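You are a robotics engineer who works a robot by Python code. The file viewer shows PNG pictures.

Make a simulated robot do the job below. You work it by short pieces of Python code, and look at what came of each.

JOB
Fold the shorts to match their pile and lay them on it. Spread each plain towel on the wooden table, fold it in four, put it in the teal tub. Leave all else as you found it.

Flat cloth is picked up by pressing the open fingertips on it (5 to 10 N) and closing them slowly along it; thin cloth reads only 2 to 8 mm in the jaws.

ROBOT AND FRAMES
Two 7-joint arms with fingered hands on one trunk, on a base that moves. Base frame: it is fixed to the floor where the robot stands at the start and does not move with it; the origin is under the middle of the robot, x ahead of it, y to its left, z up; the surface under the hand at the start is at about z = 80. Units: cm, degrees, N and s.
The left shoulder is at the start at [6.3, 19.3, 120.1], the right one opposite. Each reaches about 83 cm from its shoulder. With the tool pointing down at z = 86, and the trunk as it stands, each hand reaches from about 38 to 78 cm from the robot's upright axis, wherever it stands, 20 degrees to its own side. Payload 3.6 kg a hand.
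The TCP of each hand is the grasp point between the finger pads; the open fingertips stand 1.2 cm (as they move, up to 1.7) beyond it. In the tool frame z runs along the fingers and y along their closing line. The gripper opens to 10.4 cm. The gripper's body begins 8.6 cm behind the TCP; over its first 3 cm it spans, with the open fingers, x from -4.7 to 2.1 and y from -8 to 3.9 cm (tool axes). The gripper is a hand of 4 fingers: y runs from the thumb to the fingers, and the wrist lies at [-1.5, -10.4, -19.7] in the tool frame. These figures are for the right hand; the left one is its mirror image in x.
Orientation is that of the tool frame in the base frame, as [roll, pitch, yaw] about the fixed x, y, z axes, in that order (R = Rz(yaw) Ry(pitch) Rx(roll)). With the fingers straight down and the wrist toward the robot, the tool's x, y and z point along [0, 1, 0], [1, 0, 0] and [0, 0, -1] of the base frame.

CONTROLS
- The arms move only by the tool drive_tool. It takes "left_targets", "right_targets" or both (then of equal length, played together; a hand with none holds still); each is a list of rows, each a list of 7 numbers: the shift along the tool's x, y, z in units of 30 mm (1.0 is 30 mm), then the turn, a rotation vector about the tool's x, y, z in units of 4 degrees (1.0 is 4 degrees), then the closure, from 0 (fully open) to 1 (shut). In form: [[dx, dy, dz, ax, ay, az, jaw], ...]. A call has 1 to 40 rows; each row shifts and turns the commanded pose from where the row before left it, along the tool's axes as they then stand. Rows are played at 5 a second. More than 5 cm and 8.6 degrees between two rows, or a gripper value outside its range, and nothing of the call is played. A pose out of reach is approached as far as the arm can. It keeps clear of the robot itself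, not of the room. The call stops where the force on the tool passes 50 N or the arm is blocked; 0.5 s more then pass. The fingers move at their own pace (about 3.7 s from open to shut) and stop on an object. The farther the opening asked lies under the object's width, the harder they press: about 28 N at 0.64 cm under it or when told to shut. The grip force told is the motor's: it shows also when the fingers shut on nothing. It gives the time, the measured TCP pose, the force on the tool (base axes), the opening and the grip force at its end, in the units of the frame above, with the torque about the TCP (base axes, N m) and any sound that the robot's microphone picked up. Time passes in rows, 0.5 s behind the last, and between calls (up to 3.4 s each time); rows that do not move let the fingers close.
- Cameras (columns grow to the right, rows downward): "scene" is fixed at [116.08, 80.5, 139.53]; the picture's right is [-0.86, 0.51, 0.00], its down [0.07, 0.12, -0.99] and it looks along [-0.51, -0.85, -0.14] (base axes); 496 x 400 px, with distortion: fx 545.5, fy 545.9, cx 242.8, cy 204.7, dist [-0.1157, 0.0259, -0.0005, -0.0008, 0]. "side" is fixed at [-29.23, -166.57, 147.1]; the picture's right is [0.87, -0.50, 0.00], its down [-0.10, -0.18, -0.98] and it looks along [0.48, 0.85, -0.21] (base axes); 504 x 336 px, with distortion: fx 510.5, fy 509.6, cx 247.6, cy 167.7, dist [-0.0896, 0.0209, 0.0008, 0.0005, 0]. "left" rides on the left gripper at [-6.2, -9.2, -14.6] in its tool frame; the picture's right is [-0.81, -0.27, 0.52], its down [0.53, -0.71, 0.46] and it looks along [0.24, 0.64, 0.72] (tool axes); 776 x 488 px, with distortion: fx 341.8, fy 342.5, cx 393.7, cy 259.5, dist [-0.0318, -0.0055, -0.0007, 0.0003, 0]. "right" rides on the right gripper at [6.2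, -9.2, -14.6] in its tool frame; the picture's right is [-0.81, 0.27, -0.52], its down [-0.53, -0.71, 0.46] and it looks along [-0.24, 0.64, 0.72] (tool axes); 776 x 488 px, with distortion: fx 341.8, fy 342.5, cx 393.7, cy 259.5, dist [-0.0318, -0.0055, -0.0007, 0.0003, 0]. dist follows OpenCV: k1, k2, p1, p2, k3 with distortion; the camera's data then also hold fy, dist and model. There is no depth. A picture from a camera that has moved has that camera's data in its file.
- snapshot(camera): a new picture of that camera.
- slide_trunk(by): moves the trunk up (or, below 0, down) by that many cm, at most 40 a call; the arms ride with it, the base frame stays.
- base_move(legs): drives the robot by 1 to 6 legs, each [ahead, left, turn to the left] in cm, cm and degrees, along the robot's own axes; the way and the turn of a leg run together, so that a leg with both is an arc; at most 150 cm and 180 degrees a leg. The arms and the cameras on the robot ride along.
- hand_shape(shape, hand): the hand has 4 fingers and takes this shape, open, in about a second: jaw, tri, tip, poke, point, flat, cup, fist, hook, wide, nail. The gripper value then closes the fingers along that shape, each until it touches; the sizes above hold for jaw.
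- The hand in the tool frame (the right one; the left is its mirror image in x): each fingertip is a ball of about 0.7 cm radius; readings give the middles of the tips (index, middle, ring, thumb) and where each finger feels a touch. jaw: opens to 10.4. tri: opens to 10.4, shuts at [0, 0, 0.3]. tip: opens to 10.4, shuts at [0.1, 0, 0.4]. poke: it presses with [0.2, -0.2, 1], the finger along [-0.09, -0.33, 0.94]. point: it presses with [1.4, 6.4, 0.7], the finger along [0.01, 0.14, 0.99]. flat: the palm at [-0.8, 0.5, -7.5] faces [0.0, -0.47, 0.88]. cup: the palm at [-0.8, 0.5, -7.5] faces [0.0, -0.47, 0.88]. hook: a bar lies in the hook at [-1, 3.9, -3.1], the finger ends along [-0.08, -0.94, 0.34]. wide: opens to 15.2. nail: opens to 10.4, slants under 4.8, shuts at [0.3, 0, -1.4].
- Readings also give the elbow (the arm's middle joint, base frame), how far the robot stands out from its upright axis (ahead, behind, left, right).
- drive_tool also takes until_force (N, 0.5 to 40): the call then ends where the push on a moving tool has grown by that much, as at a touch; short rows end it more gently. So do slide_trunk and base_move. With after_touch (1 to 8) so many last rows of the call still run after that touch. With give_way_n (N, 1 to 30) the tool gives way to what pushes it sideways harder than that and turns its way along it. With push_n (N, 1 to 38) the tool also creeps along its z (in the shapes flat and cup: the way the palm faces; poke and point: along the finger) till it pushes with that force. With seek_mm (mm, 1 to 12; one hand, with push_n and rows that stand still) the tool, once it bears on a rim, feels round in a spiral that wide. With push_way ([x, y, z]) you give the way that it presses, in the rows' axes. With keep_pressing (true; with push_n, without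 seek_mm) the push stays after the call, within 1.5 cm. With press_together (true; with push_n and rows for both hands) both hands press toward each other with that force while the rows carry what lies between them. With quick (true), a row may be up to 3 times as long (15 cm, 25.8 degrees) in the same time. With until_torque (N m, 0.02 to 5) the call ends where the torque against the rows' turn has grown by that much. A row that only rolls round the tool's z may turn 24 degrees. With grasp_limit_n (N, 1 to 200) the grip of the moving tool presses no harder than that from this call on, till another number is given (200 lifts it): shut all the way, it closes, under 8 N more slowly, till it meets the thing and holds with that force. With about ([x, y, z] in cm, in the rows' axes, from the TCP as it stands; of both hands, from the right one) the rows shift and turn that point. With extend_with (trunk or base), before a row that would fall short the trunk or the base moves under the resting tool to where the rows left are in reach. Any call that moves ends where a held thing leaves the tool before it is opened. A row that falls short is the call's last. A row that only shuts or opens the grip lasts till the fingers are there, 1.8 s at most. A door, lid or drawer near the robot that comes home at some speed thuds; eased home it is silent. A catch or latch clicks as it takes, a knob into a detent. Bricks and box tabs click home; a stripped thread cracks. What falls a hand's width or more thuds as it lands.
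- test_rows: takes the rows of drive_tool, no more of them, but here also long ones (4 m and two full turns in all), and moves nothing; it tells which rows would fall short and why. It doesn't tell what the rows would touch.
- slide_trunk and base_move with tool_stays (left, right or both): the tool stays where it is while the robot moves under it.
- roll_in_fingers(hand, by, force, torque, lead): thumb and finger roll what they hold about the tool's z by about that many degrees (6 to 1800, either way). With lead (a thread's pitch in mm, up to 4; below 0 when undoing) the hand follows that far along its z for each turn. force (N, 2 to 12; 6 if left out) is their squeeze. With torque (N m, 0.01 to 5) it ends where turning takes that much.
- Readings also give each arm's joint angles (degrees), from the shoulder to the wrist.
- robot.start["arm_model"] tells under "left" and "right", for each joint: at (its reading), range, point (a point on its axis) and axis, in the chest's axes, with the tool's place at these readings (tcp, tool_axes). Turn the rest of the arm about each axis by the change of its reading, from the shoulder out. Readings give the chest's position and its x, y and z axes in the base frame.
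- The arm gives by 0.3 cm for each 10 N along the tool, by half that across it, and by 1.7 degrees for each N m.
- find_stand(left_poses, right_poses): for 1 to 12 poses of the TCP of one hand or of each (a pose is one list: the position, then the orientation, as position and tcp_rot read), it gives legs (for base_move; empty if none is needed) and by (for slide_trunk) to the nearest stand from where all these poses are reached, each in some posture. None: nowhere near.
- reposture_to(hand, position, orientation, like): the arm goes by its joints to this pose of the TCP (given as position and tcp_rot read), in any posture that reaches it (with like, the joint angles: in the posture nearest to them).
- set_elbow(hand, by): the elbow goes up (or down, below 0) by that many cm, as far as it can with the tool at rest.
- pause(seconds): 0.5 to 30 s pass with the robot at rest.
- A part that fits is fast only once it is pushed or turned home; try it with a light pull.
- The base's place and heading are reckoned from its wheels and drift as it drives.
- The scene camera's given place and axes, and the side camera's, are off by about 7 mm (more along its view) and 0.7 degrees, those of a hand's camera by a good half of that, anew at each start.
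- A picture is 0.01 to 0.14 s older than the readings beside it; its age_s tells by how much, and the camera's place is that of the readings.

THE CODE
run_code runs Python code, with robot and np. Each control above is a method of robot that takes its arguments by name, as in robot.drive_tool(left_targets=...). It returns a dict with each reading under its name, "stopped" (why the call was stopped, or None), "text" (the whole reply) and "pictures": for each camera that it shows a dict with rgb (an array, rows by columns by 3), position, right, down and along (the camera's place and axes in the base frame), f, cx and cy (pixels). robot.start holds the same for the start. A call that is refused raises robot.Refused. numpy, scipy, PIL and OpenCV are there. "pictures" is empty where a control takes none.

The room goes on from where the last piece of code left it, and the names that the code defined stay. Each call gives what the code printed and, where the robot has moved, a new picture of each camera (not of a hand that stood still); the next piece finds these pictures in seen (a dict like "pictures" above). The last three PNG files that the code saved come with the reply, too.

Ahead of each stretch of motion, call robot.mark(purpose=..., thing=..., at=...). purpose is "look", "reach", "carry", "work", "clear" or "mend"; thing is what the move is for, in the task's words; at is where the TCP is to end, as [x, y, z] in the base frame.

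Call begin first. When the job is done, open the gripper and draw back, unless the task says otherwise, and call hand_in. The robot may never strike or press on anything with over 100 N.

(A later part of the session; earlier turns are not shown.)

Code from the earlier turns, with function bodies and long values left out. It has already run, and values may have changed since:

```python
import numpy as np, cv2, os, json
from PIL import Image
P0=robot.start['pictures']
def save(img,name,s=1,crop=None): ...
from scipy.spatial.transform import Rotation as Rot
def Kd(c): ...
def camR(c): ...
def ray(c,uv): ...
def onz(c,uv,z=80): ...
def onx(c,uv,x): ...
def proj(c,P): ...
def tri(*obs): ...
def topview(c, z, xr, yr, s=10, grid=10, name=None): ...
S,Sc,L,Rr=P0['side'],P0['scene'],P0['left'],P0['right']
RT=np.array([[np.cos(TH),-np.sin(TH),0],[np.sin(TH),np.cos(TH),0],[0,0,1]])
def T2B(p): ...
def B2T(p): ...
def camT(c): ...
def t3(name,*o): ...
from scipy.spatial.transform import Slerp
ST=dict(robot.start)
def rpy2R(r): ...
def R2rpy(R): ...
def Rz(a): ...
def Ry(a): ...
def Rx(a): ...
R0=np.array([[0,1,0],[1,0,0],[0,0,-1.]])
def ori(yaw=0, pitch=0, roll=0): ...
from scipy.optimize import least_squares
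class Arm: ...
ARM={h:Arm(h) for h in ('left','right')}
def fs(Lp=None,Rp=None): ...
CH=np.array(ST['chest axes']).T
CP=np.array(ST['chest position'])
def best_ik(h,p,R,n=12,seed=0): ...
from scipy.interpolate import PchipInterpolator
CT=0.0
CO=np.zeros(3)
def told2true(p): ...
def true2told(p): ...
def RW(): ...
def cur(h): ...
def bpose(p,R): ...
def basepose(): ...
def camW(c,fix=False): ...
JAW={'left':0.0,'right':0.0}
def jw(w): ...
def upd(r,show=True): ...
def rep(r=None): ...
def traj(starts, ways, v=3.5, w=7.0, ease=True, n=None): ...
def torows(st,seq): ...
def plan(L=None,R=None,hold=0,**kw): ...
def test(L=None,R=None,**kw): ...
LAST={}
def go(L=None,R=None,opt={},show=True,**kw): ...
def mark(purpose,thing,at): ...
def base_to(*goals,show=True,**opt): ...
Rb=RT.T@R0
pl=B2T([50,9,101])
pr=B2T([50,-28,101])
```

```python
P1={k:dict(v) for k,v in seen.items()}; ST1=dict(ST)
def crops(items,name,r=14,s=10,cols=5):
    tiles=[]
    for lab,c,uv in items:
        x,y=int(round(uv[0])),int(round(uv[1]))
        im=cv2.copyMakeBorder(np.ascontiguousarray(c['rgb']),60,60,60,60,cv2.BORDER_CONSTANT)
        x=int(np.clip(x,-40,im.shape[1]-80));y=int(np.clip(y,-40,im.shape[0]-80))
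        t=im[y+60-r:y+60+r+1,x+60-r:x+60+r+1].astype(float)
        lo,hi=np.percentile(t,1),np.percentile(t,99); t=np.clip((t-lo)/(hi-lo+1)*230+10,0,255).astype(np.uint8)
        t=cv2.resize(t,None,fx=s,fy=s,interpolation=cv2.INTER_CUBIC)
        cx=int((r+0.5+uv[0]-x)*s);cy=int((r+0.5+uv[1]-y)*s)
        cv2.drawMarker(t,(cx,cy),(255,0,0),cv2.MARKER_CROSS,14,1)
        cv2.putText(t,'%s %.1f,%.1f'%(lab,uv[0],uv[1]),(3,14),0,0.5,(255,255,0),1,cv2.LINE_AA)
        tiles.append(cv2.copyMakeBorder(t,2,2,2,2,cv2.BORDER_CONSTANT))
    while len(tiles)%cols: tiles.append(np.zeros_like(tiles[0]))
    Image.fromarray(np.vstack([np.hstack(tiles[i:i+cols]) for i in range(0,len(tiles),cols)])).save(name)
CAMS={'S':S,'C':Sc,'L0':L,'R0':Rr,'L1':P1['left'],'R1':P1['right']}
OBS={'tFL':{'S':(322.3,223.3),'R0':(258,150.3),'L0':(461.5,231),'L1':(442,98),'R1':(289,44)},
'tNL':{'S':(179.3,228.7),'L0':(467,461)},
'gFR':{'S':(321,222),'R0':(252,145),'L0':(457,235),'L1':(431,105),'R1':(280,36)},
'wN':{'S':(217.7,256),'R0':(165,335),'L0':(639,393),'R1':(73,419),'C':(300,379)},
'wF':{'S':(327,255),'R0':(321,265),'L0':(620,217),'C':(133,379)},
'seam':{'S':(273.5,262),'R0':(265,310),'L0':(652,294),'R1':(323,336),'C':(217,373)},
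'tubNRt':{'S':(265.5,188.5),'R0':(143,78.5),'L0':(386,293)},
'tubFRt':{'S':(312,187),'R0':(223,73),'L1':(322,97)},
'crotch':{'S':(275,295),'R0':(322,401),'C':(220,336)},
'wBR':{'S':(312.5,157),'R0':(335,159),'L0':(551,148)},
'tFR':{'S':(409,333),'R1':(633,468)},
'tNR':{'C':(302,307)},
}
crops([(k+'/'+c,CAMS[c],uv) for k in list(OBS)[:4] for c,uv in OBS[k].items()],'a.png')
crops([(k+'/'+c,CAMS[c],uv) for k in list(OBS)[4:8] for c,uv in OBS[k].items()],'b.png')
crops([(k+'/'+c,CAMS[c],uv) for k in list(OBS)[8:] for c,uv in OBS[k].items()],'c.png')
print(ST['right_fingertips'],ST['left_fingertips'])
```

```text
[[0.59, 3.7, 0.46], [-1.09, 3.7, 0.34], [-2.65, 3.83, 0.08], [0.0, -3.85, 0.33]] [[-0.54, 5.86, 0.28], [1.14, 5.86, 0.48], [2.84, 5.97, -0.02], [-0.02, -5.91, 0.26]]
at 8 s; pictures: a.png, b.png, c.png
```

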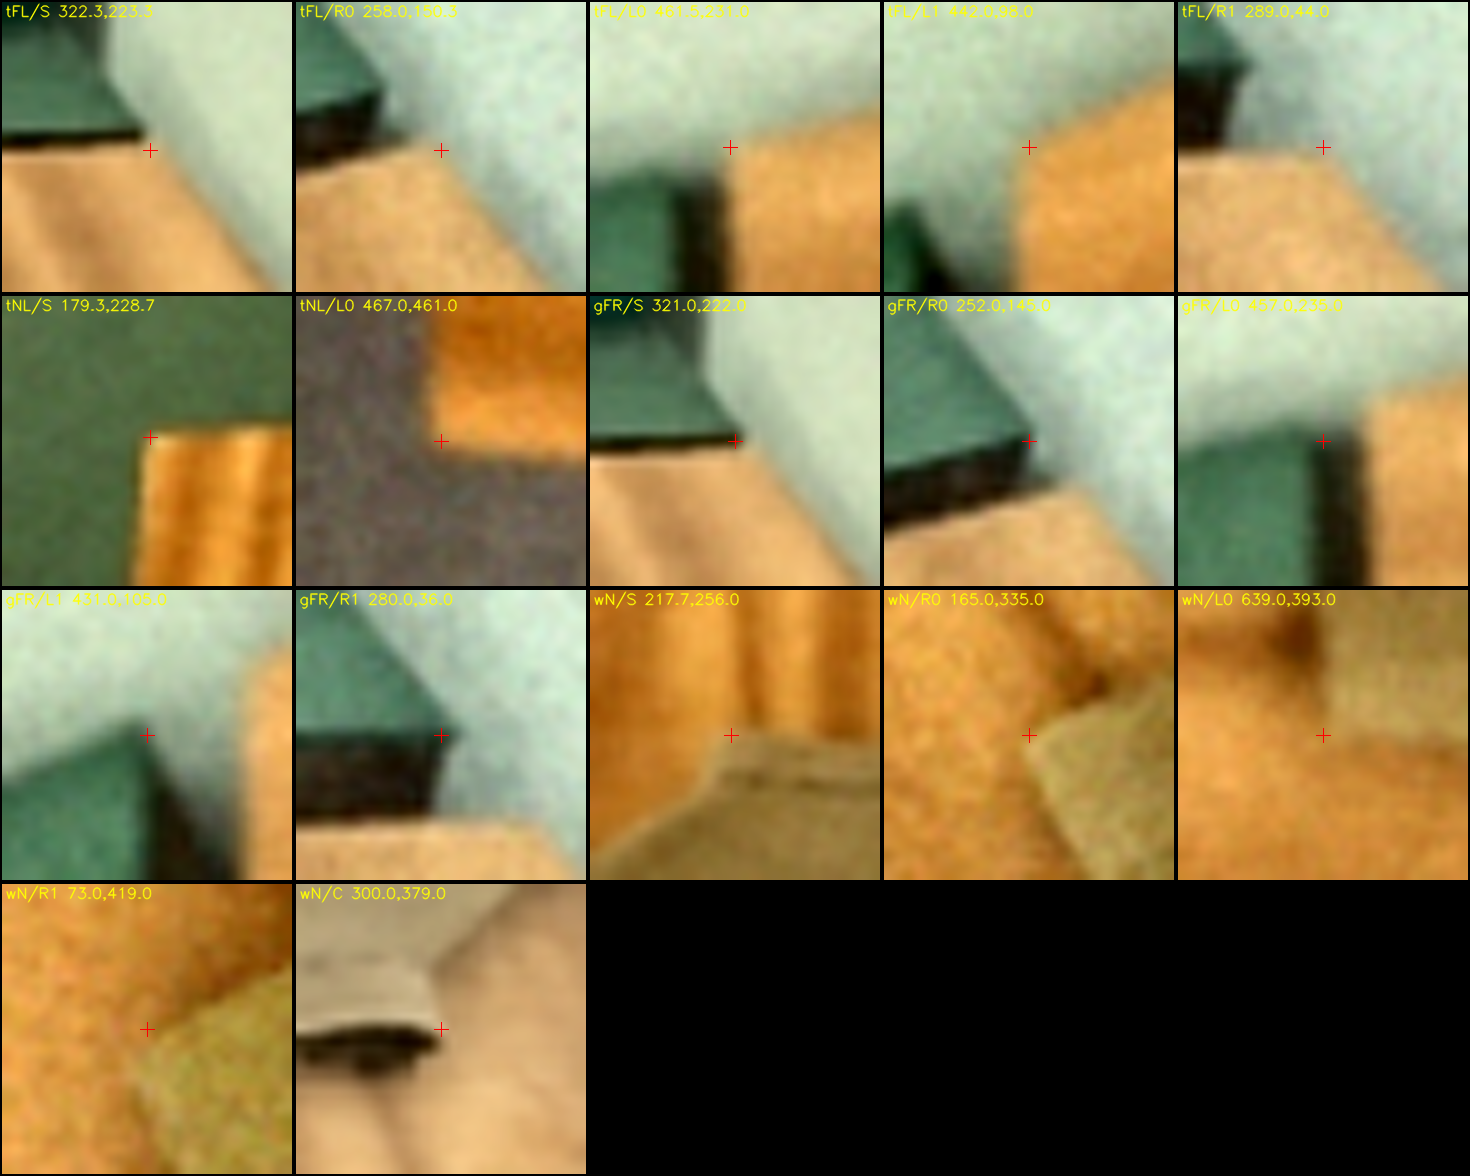

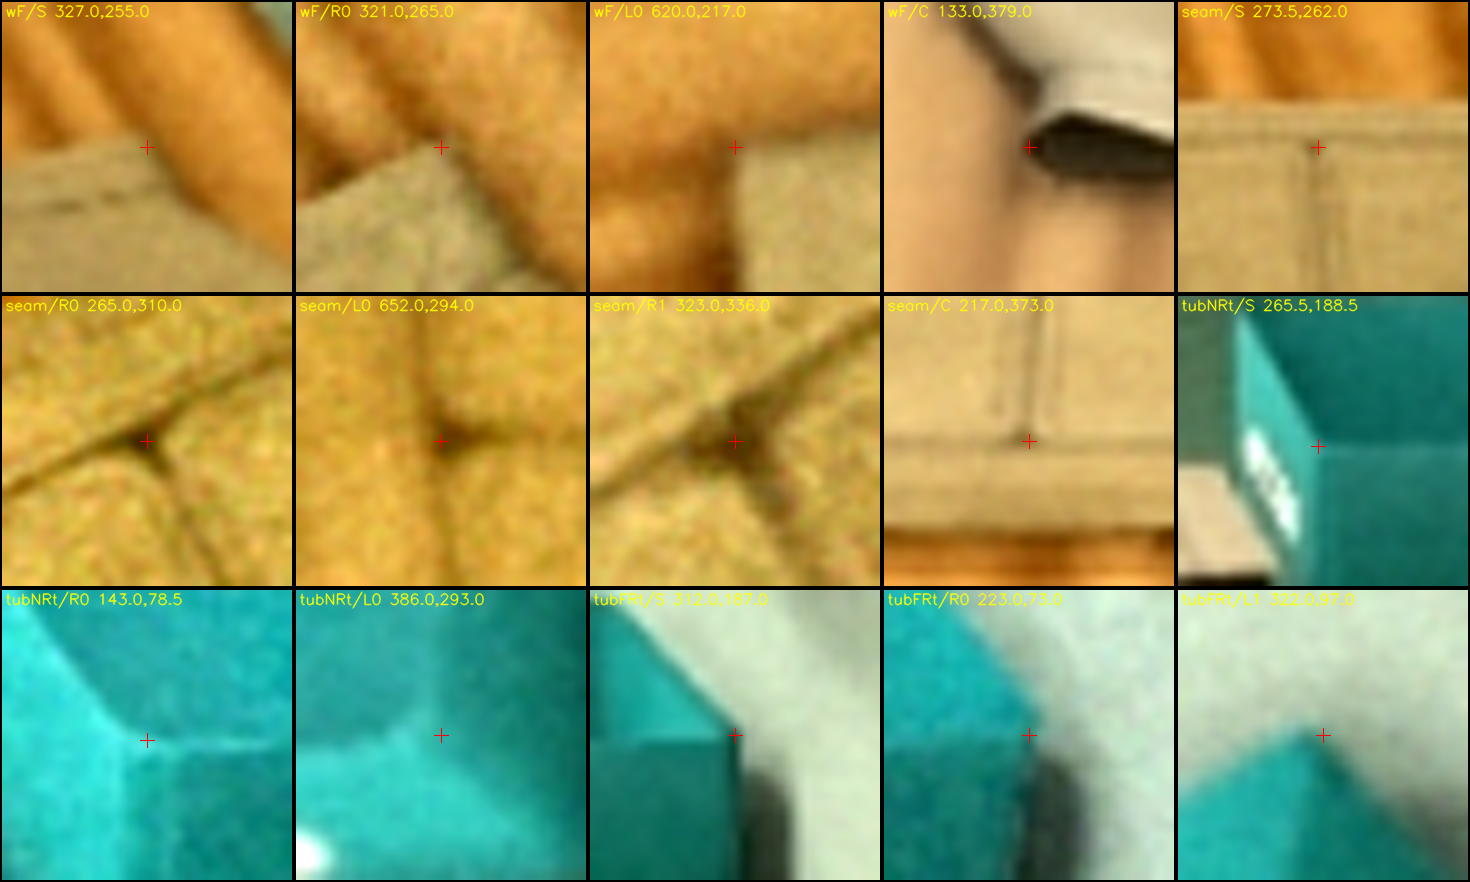

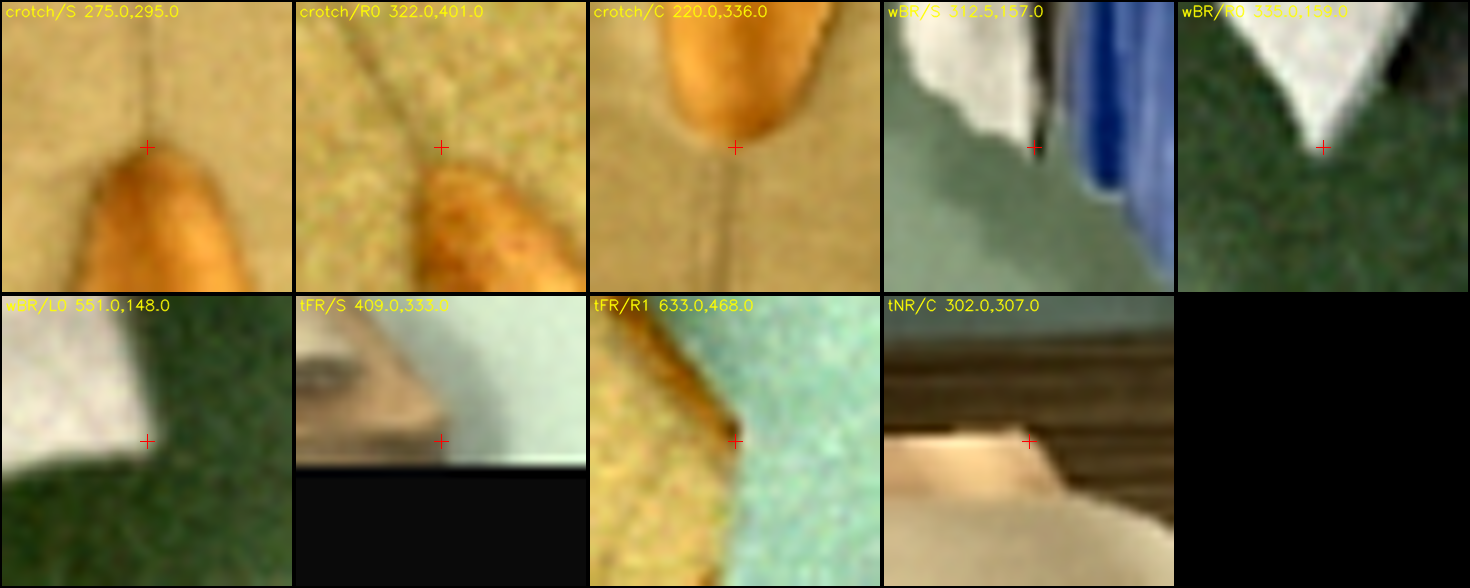

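```python
OBS={'tFL':{'S':(322.0,222.4),'R0':(257,149.3),'L0':(461,231),'L1':(440.5,98.5),'R1':(289,44.4)},
'tNL':{'S':(178.8,228.2),'L0':(465.8,462.3)},
'gFR':{'S':(320.7,221.0),'R0':(252.2,144),'L0':(455.8,233.5),'L1':(430.3,103.5),'R1':(282,35.7)},
'wN':{'S':(216.7,255.7),'R0':(164.3,335.3),'L0':(639.3,392.8),'R1':(71,420.5),'C':(299.7,379)},
'wF':{'S':(326.6,253.8),'R0':(321,264.6),'L0':(620,216.3),'C':(133.5,377)},
'seam':{'S':(273.1,261),'R0':(264.3,309.6),'L0':(652,293.8),'R1':(322,335.7),'C':(216.7,373)},
'tubNRt':{'S':(265.2,188.5),'R0':(141,79.3),'L0':(383.5,293.5)},
'tubFRt':{'S':(312.3,187),'R0':(224,72.5),'L1':(321,96.3)},
'crotch':{'S':(275.3,294.7),'R0':(320.5,403),'C':(219.3,335.8)},
'wBR':{'S':(312.3,157.7),'R0':(334.6,160),'L0':(551.8,149.3)},
'tFR':{'S':(409.8,331.3),'R1':(633.6,467)},
'tNR':{'C':(301.5,305.6)},
}
def corr(c,x):
    d=dict(c); M=camR(c); M2=Rot.from_rotvec(np.radians(x[3:])).as_matrix()@M
    d['position']=np.array(c['position'])+M.T@x[:3]; d['right'],d['down'],d['along']=M2; return d
CID={'S':0,'C':1,'L0':2,'L1':2,'R0':3,'R1':3}
CW={k:camT(c) for k,c in CAMS.items()}
names=list(OBS)
X0=[tri(*[(CW[c],uv) for c,uv in OBS[k].items()])[0] if len(OBS[k])>1 else np.array([32,-52,80.]) for k in names]
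def res(x):
    cs={k:corr(c,x[6*CID[k]:6*CID[k]+6]) for k,c in CW.items()}
    Pn=dict(zip(names,x[24:].reshape(-1,3))); r=[]
    for k in names:
        for c,uv in OBS[k].items(): r+=list((proj(cs[c],Pn[k])[0]-uv)/(0.6 if k in('tFL','tNL','gFR','seam','tFR','tNR','wBR') else 1.2))
    for i in range(4):
        f=1 if i<2 else 0.6
        r+=list(x[6*i:6*i+3]/(0.5*f))+list(x[6*i+3:6*i+6]/(0.45*f))
    a,b,c,d=[Pn[k] for k in('tFL','tNL','tFR','tNR')]
    r+=list((a+d-b-c)/0.05)+[(a[2]-b[2])/0.05,(a[2]-c[2])/0.05,np.dot(a-b,a-c)/90/0.05,(Pn['seam'][2]-a[2]-0.5)/0.3]
    return np.array(r)
sol=least_squares(res,np.r_[np.zeros(24),np.ravel(X0)])
print(sol.cost,len(sol.fun)); print(sol.x[:24].reshape(4,6).round(2))
for k,p in zip(names,sol.x[24:].reshape(-1,3)): print(k,p.round(1))
CAL={'side':sol.x[:6],'scene':sol.x[6:12],'left':sol.x[12:18],'right':sol.x[18:24]}
def cam(name,src=None):
    c=(src or seen)[name]; return corr(camW(c,fix=name in('side','scene')),CAL[name])
def tips(h):
    p,R=cur(h); return p+np.array(ST[h+'_fingertips'])@R.T
def draw(c,pts,col=(255,0,0),im=None,s=2,r=3):
    if im is None: im=cv2.resize(np.ascontiguousarray(c['rgb']),None,fx=s,fy=s,interpolation=cv2.INTER_CUBIC)
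    for uv in proj(c,pts):
        if abs(uv[0])<5000: cv2.circle(im,(int((uv[0]+.5)*s),int((uv[1]+.5)*s)),r,col,-1)
    return im
save(draw(cam('right'),tips('right')),'a.png');save(draw(cam('left'),tips('left')),'b.png')
save(np.hstack([draw(cam('scene'),np.vstack([tips('right'),tips('left')]),s=4)[900:1560,800:1600],draw(cam('side'),np.vstack([tips('right'),tips('left')]),s=5)[500:1160,800:1500]]),'c.png')
```

```text
10.708987910467908 113
[[-0.34 -0.28  0.09 -0.18  0.17 -0.04]
 [-0.    0.07  0.07  0.04  0.05 -0.05]
 [-0.22 -0.09 -0.04 -0.06  0.15  0.13]
 [ 0.04  0.23  0.22  0.22 -0.06  0.23]]
tFL [93.  37.5 80.2]
tNL [32.3 37.8 80.2]
gFR [92.6 39.3 80.4]
wN [45.7  2.9 81.1]
wF [84.3 -2.1 81.7]
seam [64.8 -3.7 80.8]
tubNRt [70.9 56.2 91.1]
tubFRt [92.3 55.8 91.2]
crotch [ 61.6 -28.4  80.5]
wBR [ 80.3   8.  113.9]
tFR [ 92.5 -52.8  80.2]
tNR [ 31.8 -52.5  80.2]
at 8 s; pictures: a.png, b.png, c.png
```

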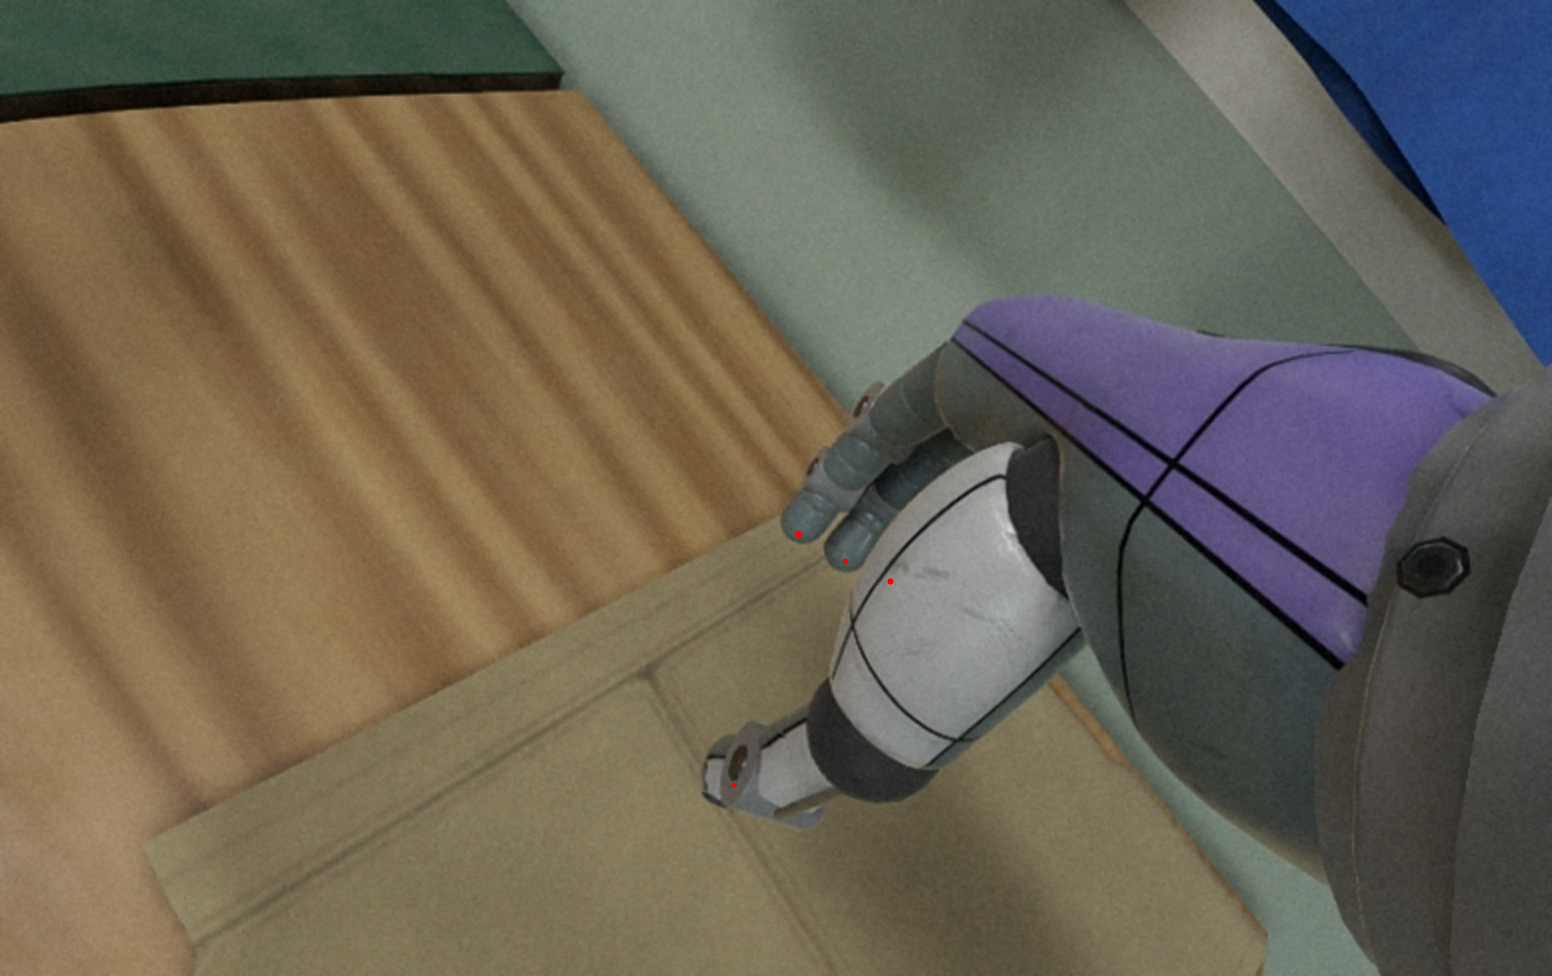

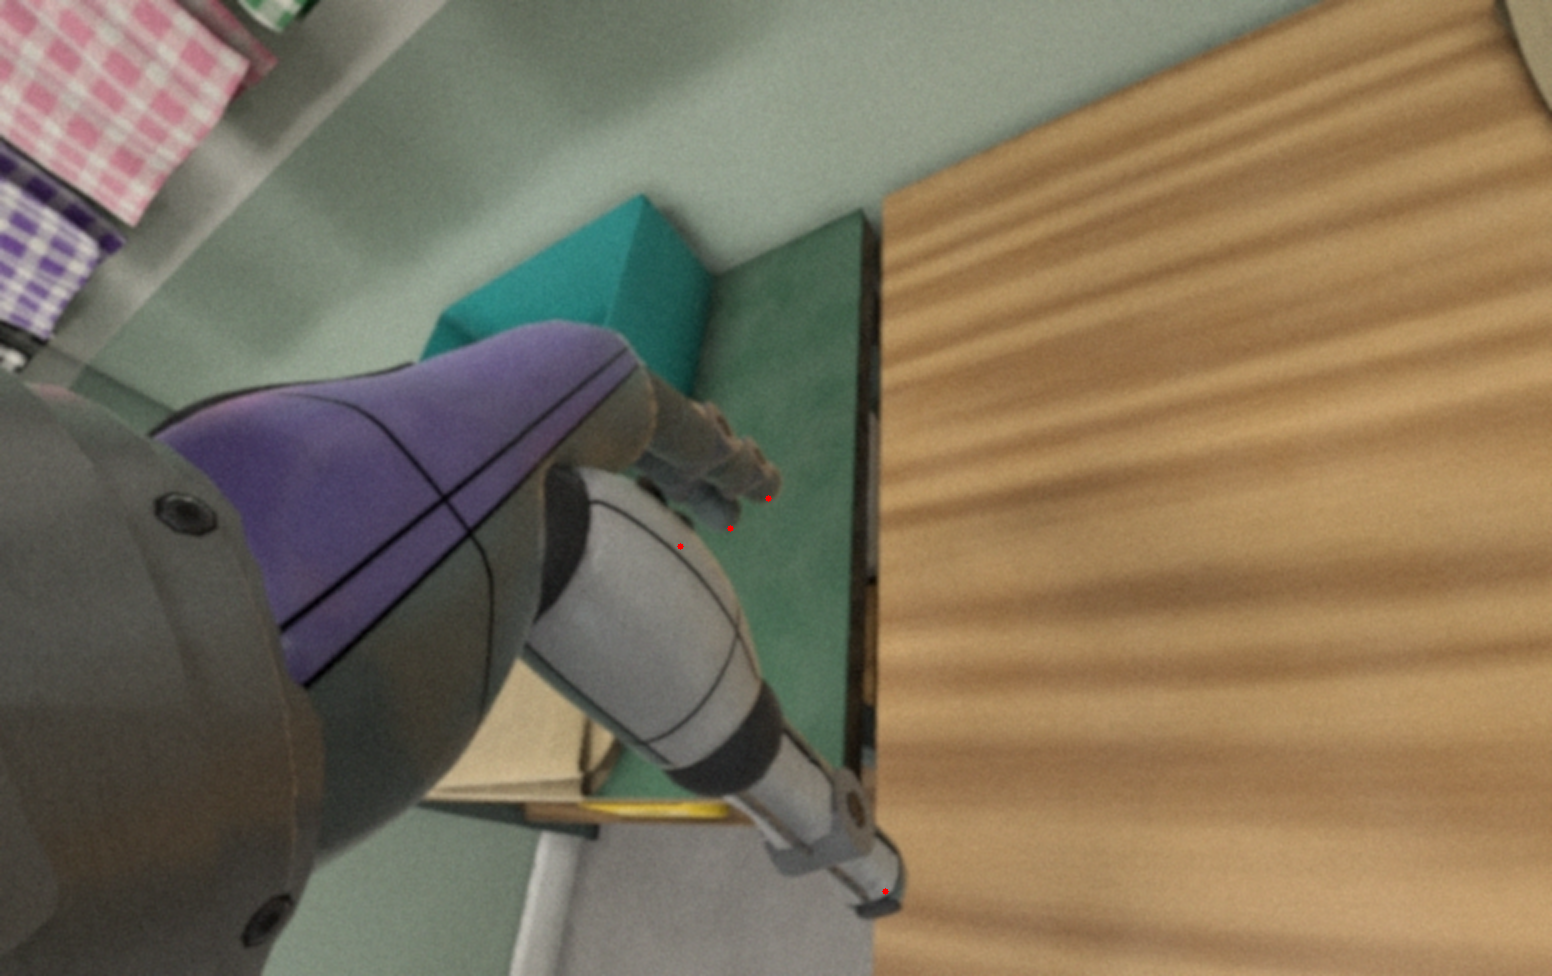

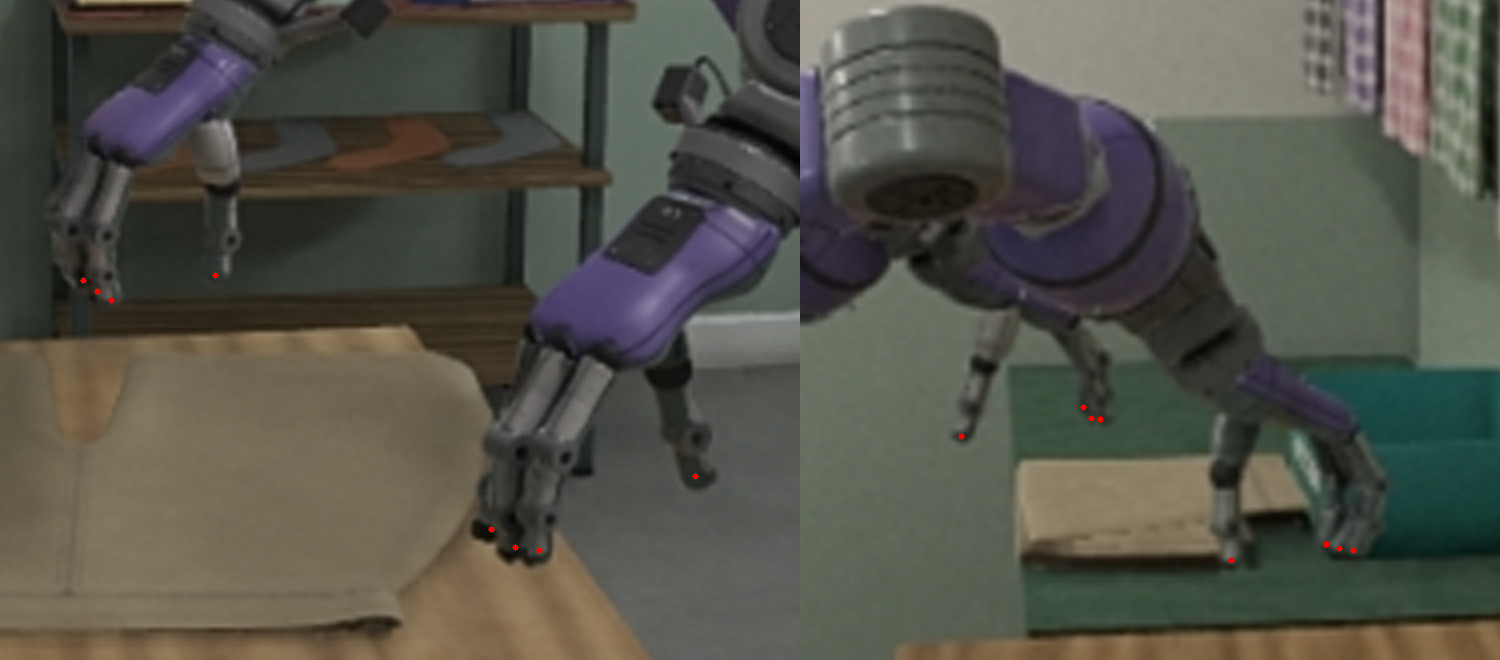

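```python
ims=[topview(cam(n,src),80.7,(25,97),(-58,12),10,grid=5) for n,src in (('side',P1),('scene',P0),('right',P0),('right',P1))]
save(np.vstack([np.hstack(ims[:2]),np.hstack(ims[2:])]),'a.png')
save(P1['left']['rgb'],'b.png',7,(200,340,400,440))
```

```text
at 8 s; pictures: a.png, b.png
```

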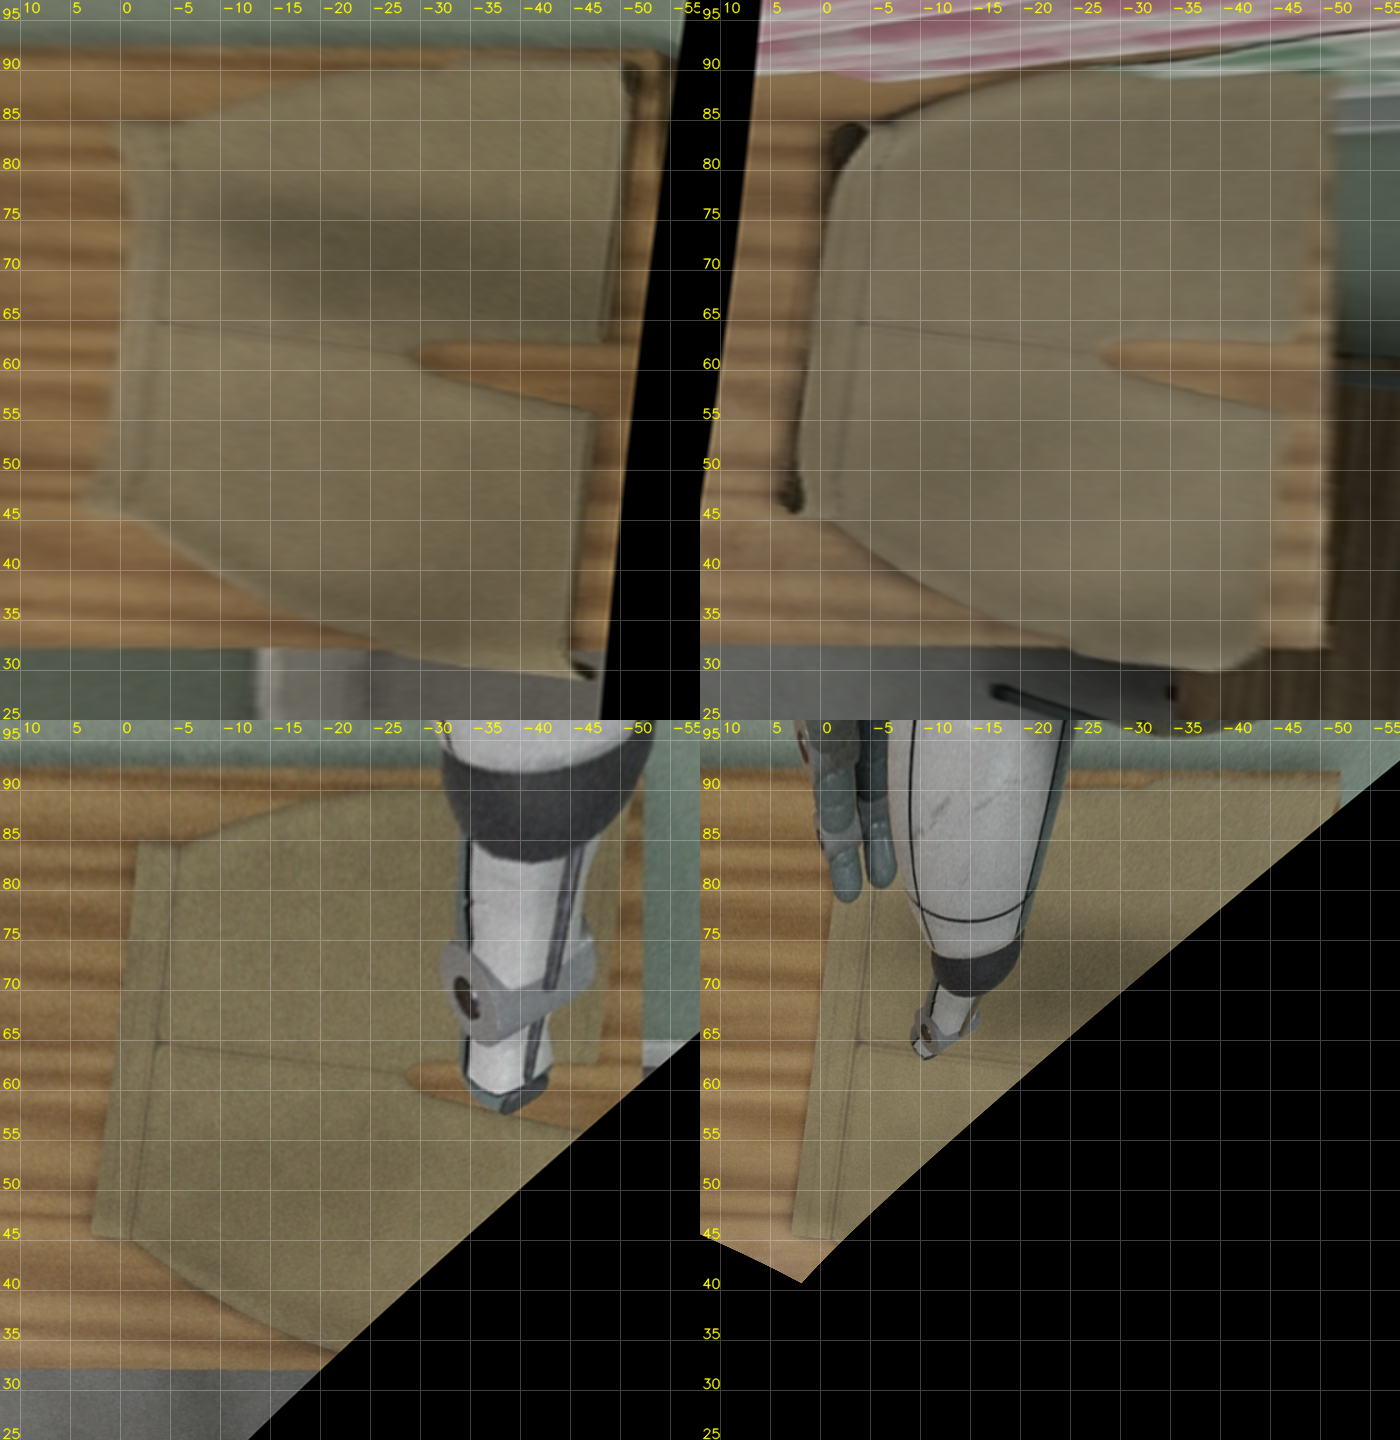

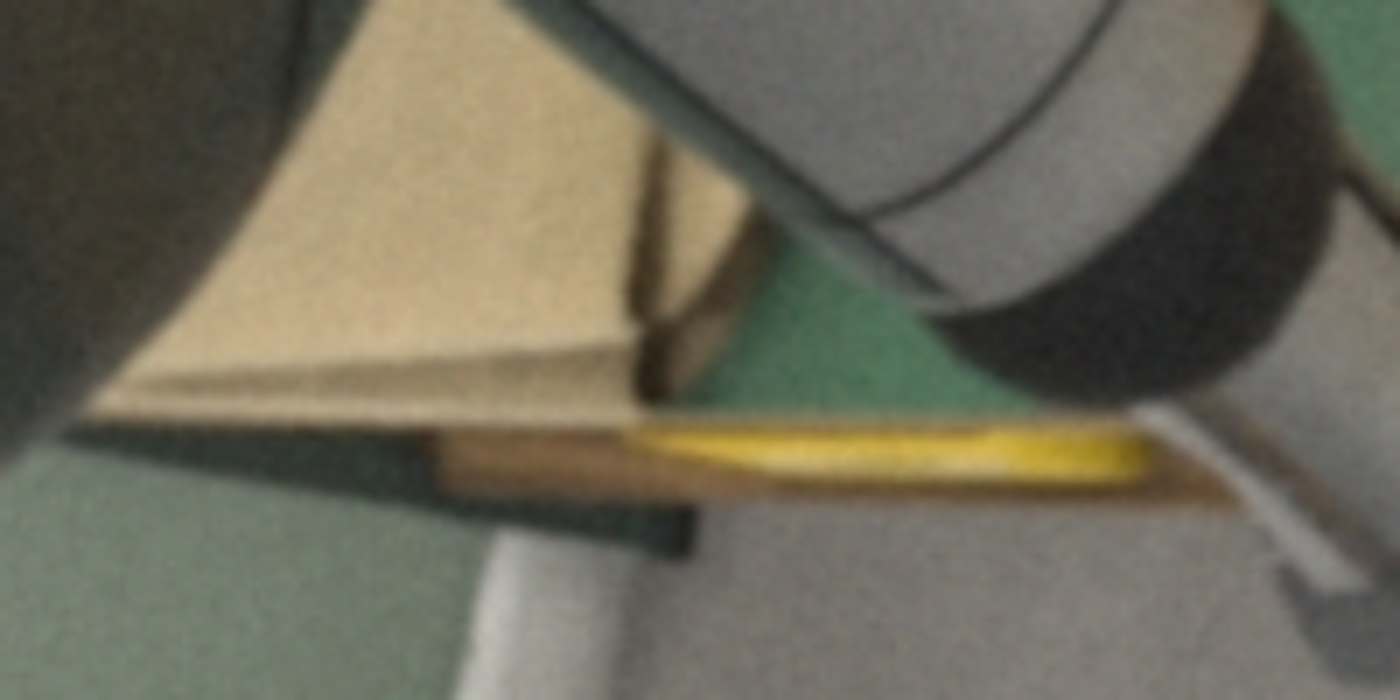

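```python
for v in (-45,-25,-8,20,45,72,100):
    print(v,[fs(None,[((u,v-15,86),ori())]) for u in (88,96,104,112)])
```

```text
-45 [(array([ 25.6, -21.3]), 23.4, 0.0), (array([ 25.6, -21.3]), 23.4, -10.0), (array([ 49.4, -76.3]), 23.4, 0.0), (array([ 56.3, -73.4]), 23.4, 0.0)]
-25 [(array([19.6, -7.5]), 23.4, -10.0), (array([ 29.5, -11.4]), 23.4, 0.0), (array([ 25.6, -21.3]), 23.4, -10.0), (array([ 63.2, -70.4]), 53.4, 0.0)]
-8 [(array([19.6, -7.5]), 23.4, 0.0), (array([26.5, -4.5]), 23.4, 0.0), (array([26.5, -4.5]), 23.4, -10.0), (array([ 63.2, -70.4]), 83.4, 0.0)]
20 [(array([20.6,  9.2]), 23.4, 0.0), (array([30.4,  5.3]), 23.4, 0.0), (array([30.4,  5.3]), 23.4, 0.0), 'legs: None\nby: None']
45 [(array([20.6,  9.2]), 38.4, -20.0), (array([20.6,  9.2]), 53.4, -10.0), (array([34.1, 72.3]), 8.4, -20.0), 'legs: None\nby: None']
72 [(array([16.5, 56.5]), 23.4, -10.0), (array([27.3, 69.3]), 23.4, 0.0), (array([27.3, 69.3]), 38.4, -10.0), (array([31.2, 79.2]), 38.4, -20.0)]
100 [(array([27.3, 69.3]), 23.4, -10.0), (array([31.2, 79.2]), 23.4, 0.0), (array([31.2, 79.2]), 38.4, -10.0), (array([31.2, 79.2]), 53.4, -10.0)]
at 8 s; pictures: scene, side
```

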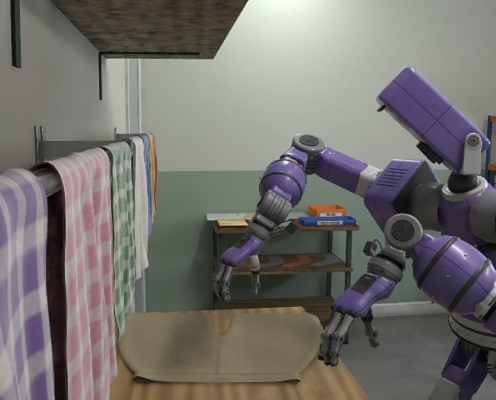

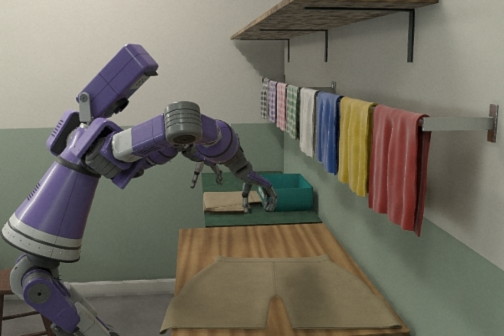

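```python
def base_to(*goals,**opt):
    u,v,hd=basepose(); legs=[]
    for g in goals:
        t=g[2]-hd; d=Rz(-hd-t/2)@np.array([g[0]-u,g[1]-v,0]); a=np.radians(t)/2
        if abs(a)>1e-4: d=d*a/np.sin(a)
        legs.append([float(d[0]),float(d[1]),float(t)]); u,v,hd=g
    return upd(robot.base_move(legs=legs,**opt))
mark('reach','shorts',(71,-45,100))
r=base_to((19,-17,0))
```

```text
left [ 71.3  -6.2 100. ] z [ 0. -0. -1.] y [ 1. -0.  0.] F [-0.2  0.1  0.1] w 10.39 g 0.1 q [80, 34, -48, 118, 37, -102, 55]
right [ 71.3 -45.2 100. ] z [-0.  0. -1.] y [ 1. -0. -0.] F [0.1 0.2 0. ] w 6.09 g 0.0 q [-16, 123, 28, 116, 67, -41, 66]
t 10.9 base [ 19.4 -17.1  -0.1] chest [15.06, -25.19, 120.86] [0.8307, -0.3564, -0.4277] out [60.0, 26.0, 43.0, 53.0]
at 11 s; pictures: scene, right, left, side
```

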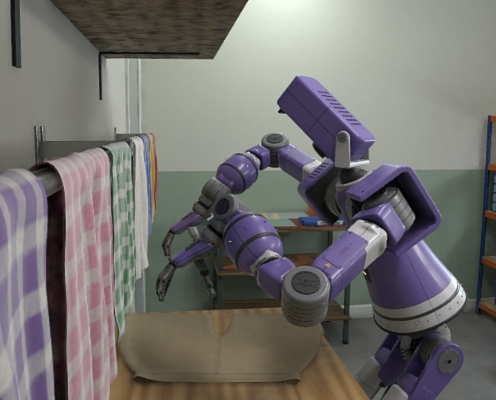

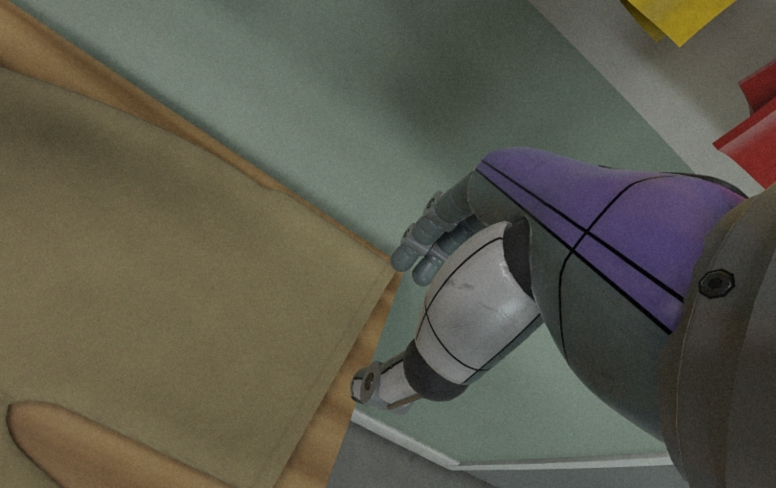

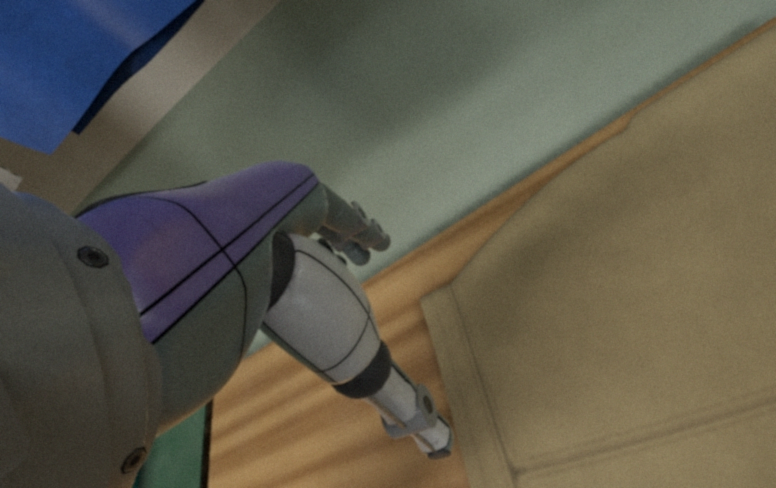

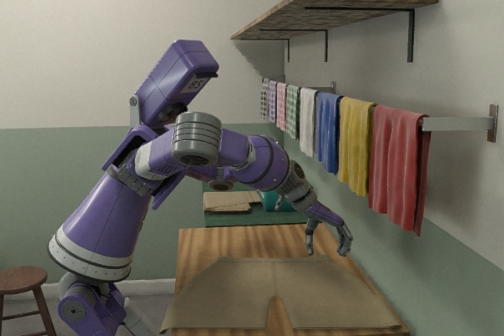

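```python
P2={k:dict(v) for k,v in seen.items()}
TAB=np.array([[93.0,37.5],[32.3,37.8],[31.8,-52.5],[92.5,-52.8]])
def tv(c,z,xr,yr,s=10,grid=5,pts=None):
    im=topview(c,z,xr,yr,s,grid)
    f=lambda p:(int(round((yr[1]-p[1])*s)),int(round((xr[1]-p[0])*s)))
    for i in range(4): cv2.line(im,f(TAB[i]),f(TAB[(i+1)%4]),(255,0,0),1)
    if pts is not None:
        for p in pts: cv2.circle(im,f(p),3,(0,255,255),-1)
    return im
pts=[(64.8,-3.7),(61.5,-28.5),(84.5,-2.1)]
save(np.hstack([tv(cam('left'),80.4,(50,100),(-58,42),8,pts=pts),tv(cam('right'),80.4,(50,100),(-58,12),8,pts=pts)]),'a.png')
save(np.hstack([draw(cam('scene'),np.vstack([tips('right'),tips('left')]),s=4)[700:1360,500:1100],draw(cam('side'),np.vstack([tips('right'),tips('left')]),s=5)[700:1360,1300:2000]]),'b.png')
A0=np.array([64.8,-3.7,0]); ang=7.2
av=np.array([-np.sin(np.radians(ang)),-np.cos(np.radians(ang)),0]); nv=np.array([np.cos(np.radians(ang)),-np.sin(np.radians(ang)),0])
def sh(s,n,z): return A0+s*av+n*nv+[0,0,z]
Rs=ori(-ang)
print(sh(1,15.5,82),sh(37,26,82))
r=test([(sh(1,15,86),Rs,jw(6)),(sh(1,15.5,81.5),)],[(sh(37,25,86),Rs,jw(6)),(sh(37,26,81.5),)])
```

```text
[80.05244464 -6.63477982 82.        ] [ 85.95765259 -43.66690802  82.        ]
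9 rows: every row is in reach
left fingertips at the last pose, as now bent (base frame): [[75.7, -41.1, 81.2], [76.7, -39.7, 81.1], [77.6, -38.3, 81.5], [65.9, -34.7, 81.3]]
right fingertips at the last pose, as now bent (base frame): [[65.3, -75.4, 81.1], [64.5, -76.8, 81.1], [63.7, -78.3, 81.5], [58.5, -72.1, 81.2]]
at 11 s; pictures: scene, side, a.png, b.png
```

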